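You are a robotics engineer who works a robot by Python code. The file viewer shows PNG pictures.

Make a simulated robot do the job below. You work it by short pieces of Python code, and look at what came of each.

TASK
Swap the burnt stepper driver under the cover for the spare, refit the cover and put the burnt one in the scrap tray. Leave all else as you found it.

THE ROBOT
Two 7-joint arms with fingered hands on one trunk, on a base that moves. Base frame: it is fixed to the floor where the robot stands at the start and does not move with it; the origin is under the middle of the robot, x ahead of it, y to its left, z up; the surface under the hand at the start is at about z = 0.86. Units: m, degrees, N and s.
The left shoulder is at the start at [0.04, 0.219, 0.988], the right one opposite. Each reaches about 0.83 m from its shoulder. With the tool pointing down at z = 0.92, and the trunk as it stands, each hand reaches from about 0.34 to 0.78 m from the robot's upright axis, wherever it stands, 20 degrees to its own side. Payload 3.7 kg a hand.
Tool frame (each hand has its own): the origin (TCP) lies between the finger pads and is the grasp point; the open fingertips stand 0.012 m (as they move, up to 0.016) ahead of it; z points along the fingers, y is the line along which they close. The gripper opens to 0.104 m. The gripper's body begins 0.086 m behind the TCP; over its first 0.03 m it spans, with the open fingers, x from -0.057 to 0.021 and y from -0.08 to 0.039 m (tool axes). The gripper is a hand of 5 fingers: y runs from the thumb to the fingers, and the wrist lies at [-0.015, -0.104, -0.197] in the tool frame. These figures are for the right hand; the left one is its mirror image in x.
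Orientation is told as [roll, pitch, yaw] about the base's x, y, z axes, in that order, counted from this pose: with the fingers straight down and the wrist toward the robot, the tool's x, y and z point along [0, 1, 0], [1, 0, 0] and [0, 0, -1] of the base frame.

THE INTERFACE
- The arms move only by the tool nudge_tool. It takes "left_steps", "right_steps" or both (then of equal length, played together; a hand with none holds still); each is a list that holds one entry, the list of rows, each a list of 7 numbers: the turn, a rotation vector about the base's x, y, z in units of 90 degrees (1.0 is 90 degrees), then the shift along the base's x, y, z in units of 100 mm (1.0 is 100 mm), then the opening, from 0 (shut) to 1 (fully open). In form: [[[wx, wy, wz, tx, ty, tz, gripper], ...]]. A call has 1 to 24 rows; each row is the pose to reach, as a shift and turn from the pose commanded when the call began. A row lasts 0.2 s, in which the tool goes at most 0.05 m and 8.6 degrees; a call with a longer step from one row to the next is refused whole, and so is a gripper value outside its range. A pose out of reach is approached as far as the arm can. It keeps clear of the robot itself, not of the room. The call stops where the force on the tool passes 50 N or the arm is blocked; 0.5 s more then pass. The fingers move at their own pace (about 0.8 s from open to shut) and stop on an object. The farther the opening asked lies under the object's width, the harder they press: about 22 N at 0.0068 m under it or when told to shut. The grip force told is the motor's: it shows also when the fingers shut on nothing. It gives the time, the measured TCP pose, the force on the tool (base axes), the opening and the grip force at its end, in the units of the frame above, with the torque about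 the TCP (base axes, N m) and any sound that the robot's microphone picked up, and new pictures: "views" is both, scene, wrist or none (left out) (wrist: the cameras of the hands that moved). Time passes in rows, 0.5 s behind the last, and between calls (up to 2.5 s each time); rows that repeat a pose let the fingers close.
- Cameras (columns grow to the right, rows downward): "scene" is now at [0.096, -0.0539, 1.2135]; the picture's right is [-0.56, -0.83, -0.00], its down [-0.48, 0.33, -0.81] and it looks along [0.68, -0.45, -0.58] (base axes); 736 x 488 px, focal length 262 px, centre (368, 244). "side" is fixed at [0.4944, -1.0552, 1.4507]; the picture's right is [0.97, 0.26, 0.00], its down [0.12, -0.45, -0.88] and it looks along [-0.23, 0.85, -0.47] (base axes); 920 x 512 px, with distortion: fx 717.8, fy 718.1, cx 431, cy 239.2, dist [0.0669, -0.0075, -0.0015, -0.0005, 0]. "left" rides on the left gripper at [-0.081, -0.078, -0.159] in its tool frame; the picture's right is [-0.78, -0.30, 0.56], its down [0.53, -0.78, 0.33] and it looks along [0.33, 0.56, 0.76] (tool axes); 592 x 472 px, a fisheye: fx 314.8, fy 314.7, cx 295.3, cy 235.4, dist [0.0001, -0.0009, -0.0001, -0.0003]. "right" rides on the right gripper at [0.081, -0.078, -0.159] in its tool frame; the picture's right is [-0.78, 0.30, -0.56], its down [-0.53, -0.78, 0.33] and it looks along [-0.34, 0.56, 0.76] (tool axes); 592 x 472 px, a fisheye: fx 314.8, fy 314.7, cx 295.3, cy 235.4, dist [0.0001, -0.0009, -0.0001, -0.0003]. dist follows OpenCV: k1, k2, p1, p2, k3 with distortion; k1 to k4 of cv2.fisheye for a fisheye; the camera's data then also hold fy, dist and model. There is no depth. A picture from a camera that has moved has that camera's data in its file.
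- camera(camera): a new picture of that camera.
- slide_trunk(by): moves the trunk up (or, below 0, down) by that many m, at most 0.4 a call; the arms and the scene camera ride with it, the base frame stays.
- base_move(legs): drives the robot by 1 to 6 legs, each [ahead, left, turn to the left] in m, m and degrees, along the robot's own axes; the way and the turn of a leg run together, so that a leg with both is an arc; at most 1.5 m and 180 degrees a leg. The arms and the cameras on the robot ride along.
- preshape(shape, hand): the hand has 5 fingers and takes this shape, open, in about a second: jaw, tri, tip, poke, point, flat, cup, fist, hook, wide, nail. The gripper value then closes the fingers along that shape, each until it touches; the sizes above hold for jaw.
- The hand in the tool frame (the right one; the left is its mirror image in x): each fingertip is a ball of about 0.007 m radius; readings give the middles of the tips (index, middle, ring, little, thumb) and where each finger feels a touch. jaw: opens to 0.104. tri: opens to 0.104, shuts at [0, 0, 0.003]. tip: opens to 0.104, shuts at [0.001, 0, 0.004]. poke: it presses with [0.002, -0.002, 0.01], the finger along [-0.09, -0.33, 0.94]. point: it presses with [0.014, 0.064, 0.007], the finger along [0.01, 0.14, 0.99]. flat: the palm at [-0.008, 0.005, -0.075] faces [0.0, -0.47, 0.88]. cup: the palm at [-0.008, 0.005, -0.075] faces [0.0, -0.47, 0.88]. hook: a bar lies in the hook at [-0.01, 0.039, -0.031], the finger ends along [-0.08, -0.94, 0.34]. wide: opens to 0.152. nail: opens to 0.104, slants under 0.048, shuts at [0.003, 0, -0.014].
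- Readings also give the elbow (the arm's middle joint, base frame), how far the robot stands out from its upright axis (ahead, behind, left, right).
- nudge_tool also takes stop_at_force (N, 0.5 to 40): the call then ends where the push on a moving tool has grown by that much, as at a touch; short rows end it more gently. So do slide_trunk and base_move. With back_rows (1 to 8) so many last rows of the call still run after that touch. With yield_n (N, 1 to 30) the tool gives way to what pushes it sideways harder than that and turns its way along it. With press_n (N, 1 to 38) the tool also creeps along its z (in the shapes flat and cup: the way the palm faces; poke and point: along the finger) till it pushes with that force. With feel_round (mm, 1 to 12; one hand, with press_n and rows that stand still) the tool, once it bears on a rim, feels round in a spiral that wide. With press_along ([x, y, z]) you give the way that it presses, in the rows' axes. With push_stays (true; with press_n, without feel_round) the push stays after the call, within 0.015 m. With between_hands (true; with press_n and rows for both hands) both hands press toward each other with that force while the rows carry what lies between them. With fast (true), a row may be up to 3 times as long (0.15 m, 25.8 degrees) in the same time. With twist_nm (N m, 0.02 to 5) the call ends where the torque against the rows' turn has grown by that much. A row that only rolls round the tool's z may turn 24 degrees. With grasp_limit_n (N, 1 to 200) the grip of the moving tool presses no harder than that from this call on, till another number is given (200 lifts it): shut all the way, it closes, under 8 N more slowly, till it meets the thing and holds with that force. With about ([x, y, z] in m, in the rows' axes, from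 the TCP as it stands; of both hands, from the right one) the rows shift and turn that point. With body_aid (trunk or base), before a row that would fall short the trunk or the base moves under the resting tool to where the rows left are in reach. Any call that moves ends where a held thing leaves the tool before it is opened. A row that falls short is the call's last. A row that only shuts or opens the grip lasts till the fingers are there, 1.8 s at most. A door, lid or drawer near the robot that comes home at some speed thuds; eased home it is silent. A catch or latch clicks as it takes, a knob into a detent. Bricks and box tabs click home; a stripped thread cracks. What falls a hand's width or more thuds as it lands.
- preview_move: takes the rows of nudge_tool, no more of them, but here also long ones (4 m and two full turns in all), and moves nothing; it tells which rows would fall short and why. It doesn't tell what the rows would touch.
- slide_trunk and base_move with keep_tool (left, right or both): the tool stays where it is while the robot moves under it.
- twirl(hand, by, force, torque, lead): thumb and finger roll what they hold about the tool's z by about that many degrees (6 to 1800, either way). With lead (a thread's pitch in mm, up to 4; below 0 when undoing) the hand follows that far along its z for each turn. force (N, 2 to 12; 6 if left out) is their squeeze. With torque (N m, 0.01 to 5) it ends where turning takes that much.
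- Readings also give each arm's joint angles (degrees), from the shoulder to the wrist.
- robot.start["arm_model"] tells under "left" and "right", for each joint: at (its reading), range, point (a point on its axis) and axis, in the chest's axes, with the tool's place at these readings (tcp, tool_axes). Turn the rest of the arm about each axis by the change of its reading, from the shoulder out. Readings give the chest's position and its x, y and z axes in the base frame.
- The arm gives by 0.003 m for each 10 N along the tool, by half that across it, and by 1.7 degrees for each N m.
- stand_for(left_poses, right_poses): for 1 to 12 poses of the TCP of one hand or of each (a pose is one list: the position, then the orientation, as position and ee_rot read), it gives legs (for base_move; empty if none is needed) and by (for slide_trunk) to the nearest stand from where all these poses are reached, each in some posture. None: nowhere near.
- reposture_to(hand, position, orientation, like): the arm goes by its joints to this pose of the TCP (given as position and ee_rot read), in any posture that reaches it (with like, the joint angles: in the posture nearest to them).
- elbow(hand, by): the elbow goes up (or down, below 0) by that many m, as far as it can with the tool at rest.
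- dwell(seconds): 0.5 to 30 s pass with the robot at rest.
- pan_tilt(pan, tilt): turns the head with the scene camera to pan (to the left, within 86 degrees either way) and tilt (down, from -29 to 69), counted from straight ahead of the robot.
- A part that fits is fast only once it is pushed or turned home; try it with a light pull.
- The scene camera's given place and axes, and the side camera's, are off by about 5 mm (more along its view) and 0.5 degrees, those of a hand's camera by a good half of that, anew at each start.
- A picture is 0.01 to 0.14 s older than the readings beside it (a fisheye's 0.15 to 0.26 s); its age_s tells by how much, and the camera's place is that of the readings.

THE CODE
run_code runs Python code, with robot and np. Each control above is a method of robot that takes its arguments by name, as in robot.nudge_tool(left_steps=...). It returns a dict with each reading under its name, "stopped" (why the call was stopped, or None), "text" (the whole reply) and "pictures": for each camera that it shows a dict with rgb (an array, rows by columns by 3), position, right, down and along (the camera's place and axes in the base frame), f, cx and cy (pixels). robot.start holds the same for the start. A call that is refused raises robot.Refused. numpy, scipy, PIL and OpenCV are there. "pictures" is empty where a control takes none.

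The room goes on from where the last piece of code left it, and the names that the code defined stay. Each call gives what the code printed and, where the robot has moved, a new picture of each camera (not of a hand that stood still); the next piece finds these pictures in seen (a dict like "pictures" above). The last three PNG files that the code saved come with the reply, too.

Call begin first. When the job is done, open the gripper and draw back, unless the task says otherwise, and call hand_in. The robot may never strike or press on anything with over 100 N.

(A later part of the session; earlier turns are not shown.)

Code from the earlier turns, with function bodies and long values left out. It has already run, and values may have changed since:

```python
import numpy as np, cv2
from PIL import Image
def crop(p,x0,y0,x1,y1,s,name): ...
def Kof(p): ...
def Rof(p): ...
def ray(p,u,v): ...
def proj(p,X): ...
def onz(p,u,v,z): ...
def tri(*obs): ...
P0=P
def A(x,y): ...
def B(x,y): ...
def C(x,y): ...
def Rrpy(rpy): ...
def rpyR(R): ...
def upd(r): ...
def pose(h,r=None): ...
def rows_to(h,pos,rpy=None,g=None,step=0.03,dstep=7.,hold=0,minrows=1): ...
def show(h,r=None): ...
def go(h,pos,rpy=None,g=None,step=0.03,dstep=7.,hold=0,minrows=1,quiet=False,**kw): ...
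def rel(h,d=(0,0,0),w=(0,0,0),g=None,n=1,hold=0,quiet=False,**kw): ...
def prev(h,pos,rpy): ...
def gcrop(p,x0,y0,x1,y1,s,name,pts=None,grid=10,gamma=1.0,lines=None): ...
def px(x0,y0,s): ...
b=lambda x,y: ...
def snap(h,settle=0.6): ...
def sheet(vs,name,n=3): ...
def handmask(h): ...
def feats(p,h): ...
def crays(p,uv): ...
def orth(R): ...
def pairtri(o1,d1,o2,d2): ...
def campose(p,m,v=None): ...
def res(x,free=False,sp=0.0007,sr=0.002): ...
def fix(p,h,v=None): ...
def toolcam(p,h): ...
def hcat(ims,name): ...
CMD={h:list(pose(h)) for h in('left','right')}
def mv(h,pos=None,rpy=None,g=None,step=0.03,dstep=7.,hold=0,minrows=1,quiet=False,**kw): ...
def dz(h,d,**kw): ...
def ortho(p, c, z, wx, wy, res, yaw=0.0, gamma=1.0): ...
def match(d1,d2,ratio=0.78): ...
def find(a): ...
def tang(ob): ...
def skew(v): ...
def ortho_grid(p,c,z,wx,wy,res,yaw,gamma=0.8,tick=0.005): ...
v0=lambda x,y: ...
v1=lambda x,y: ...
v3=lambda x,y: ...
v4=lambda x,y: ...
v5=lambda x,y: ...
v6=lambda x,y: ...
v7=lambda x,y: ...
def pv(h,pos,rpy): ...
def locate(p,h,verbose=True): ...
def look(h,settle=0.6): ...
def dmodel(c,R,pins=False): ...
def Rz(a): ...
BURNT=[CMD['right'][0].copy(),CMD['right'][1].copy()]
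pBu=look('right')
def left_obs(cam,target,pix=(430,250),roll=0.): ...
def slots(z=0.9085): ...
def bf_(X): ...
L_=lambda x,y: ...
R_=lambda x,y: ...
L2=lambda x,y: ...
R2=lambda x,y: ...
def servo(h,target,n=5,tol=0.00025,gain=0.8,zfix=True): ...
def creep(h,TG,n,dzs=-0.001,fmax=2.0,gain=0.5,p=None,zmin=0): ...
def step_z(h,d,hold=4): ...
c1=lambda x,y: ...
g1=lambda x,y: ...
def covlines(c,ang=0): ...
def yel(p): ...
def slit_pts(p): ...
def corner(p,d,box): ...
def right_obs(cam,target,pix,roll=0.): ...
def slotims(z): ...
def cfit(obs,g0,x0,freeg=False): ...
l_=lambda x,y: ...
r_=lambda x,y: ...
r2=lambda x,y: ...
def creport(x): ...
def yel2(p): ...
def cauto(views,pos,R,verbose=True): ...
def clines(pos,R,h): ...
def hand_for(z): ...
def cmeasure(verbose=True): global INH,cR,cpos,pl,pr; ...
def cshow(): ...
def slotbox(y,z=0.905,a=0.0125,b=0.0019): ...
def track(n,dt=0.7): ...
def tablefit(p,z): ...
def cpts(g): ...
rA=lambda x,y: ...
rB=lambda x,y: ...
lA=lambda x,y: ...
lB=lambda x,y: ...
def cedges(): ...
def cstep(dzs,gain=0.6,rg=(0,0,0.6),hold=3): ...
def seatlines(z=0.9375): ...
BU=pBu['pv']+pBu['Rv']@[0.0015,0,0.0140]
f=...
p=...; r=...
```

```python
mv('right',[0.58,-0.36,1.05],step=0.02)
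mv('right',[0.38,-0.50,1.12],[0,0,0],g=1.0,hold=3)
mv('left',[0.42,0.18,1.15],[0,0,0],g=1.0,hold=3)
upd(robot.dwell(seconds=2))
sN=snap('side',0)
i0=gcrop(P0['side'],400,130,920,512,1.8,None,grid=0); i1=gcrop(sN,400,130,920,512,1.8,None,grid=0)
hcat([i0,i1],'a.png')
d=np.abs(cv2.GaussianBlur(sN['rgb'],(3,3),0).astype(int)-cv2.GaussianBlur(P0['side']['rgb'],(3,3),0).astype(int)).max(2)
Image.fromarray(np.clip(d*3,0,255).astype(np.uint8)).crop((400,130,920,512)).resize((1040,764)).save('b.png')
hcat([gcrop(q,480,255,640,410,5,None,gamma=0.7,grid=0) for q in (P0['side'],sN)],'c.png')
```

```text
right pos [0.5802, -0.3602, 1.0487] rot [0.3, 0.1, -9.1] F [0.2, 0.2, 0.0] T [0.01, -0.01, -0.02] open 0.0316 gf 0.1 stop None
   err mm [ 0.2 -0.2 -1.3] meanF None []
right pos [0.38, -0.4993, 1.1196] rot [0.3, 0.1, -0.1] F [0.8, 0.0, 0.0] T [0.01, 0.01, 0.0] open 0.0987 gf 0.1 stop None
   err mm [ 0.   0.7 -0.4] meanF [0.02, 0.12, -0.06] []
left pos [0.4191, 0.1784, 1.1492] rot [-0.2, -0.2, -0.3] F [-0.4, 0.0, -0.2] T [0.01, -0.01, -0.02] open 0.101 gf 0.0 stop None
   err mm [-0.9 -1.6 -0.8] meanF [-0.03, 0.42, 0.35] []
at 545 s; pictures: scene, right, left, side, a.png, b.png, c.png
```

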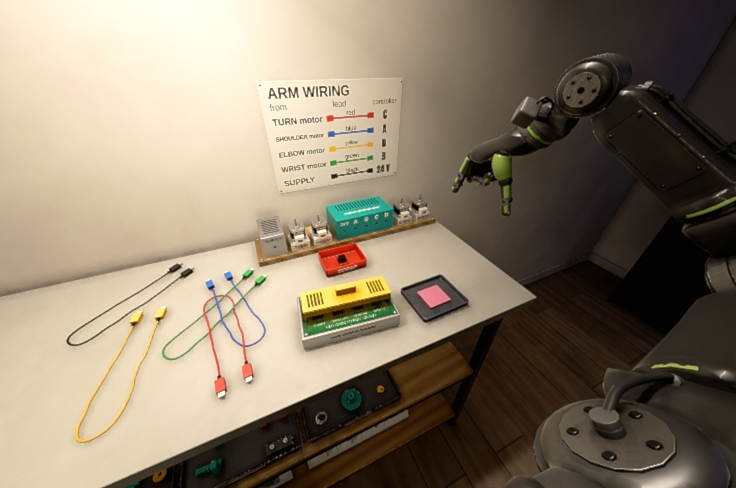

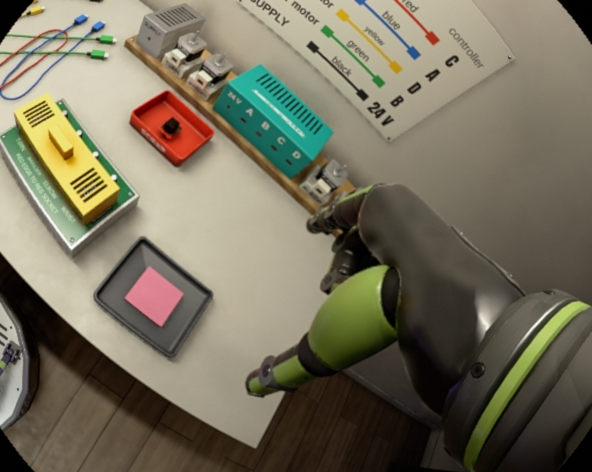

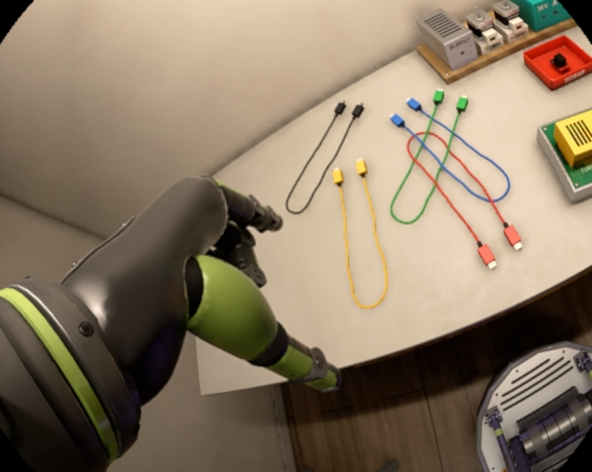

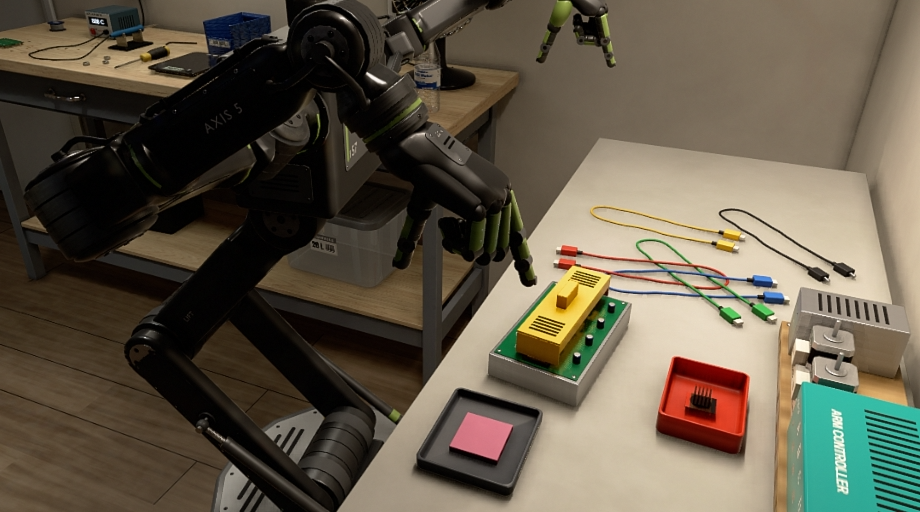

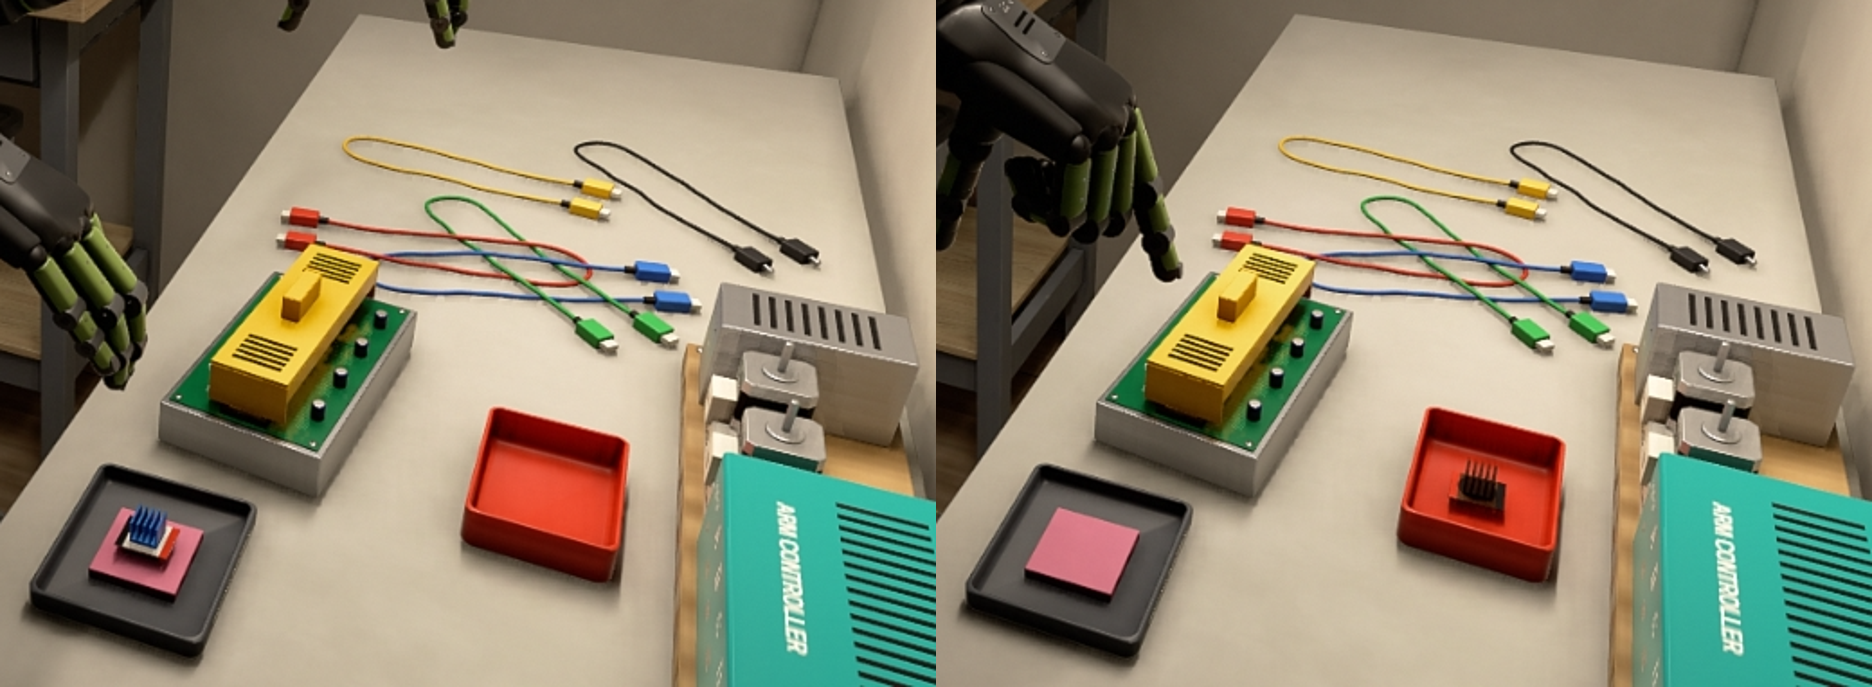

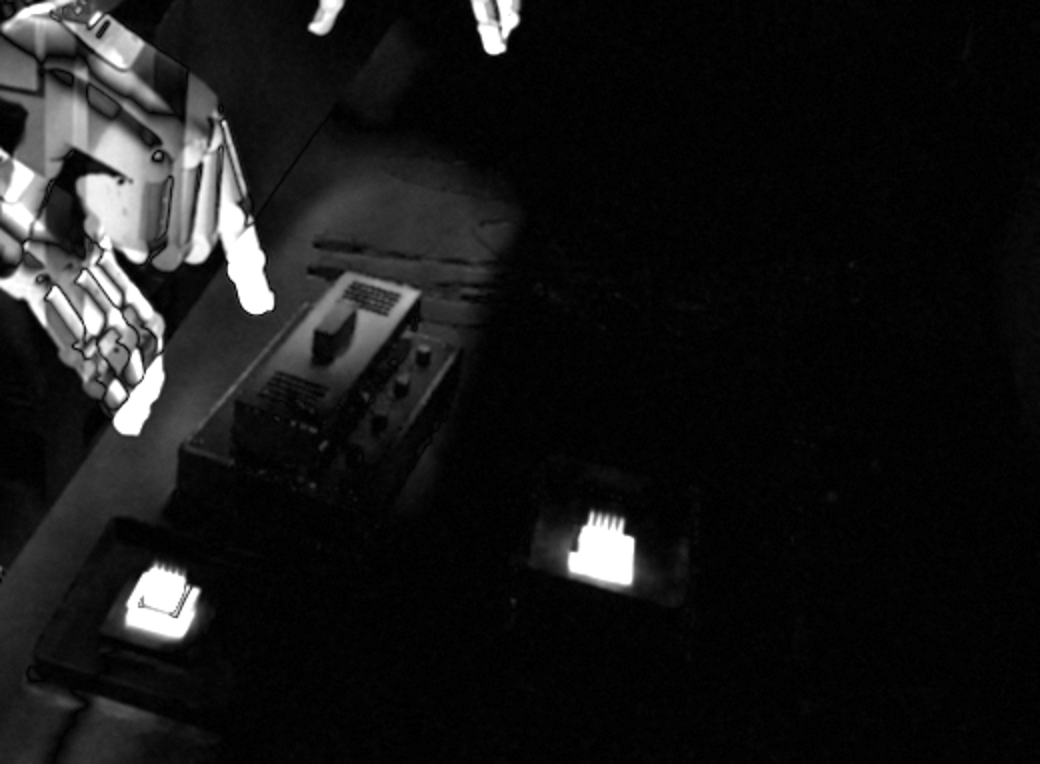

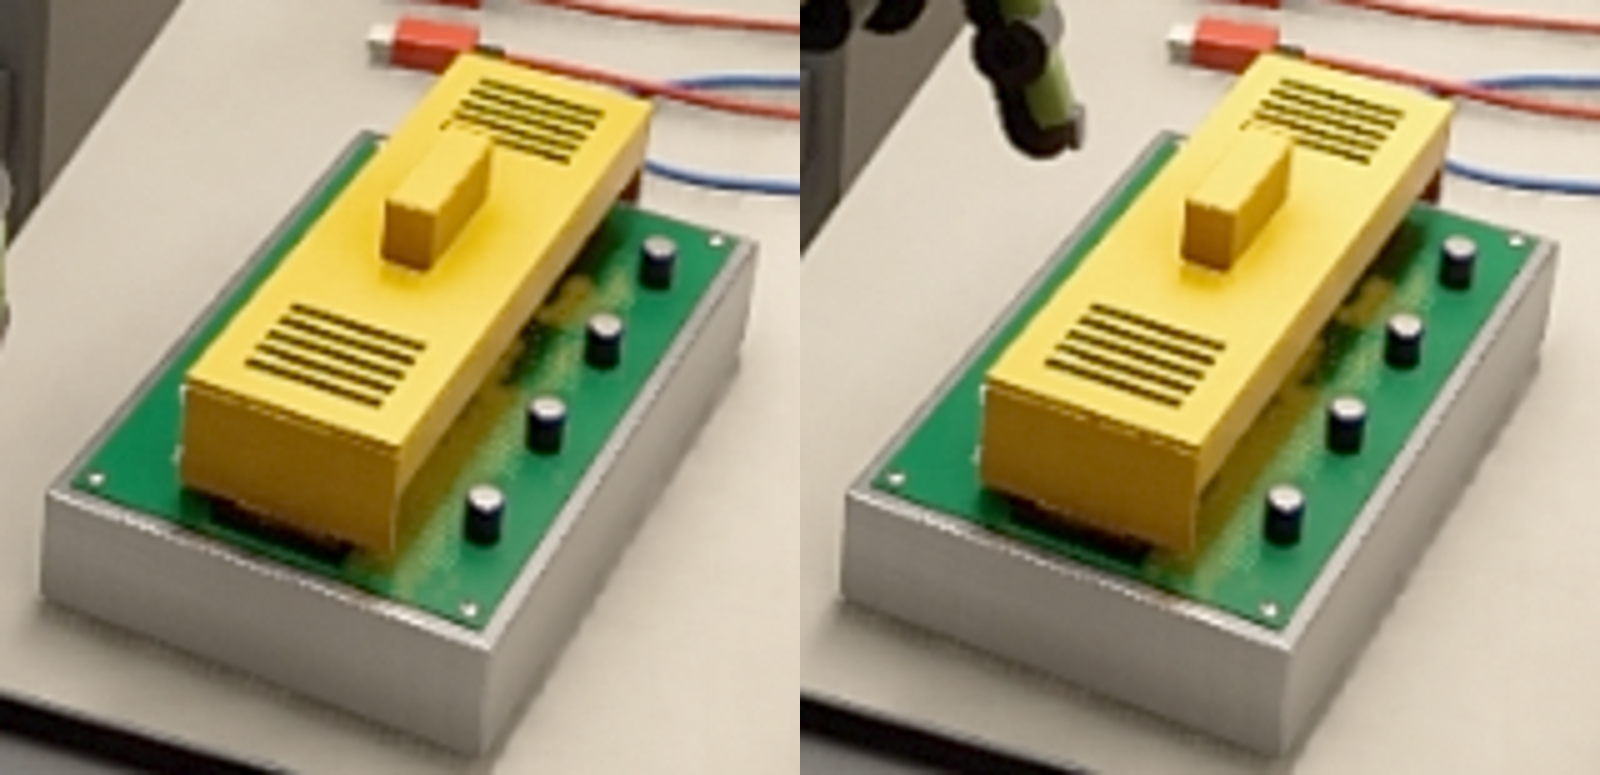

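Request:
hand_in()

```text
Handed in.
```

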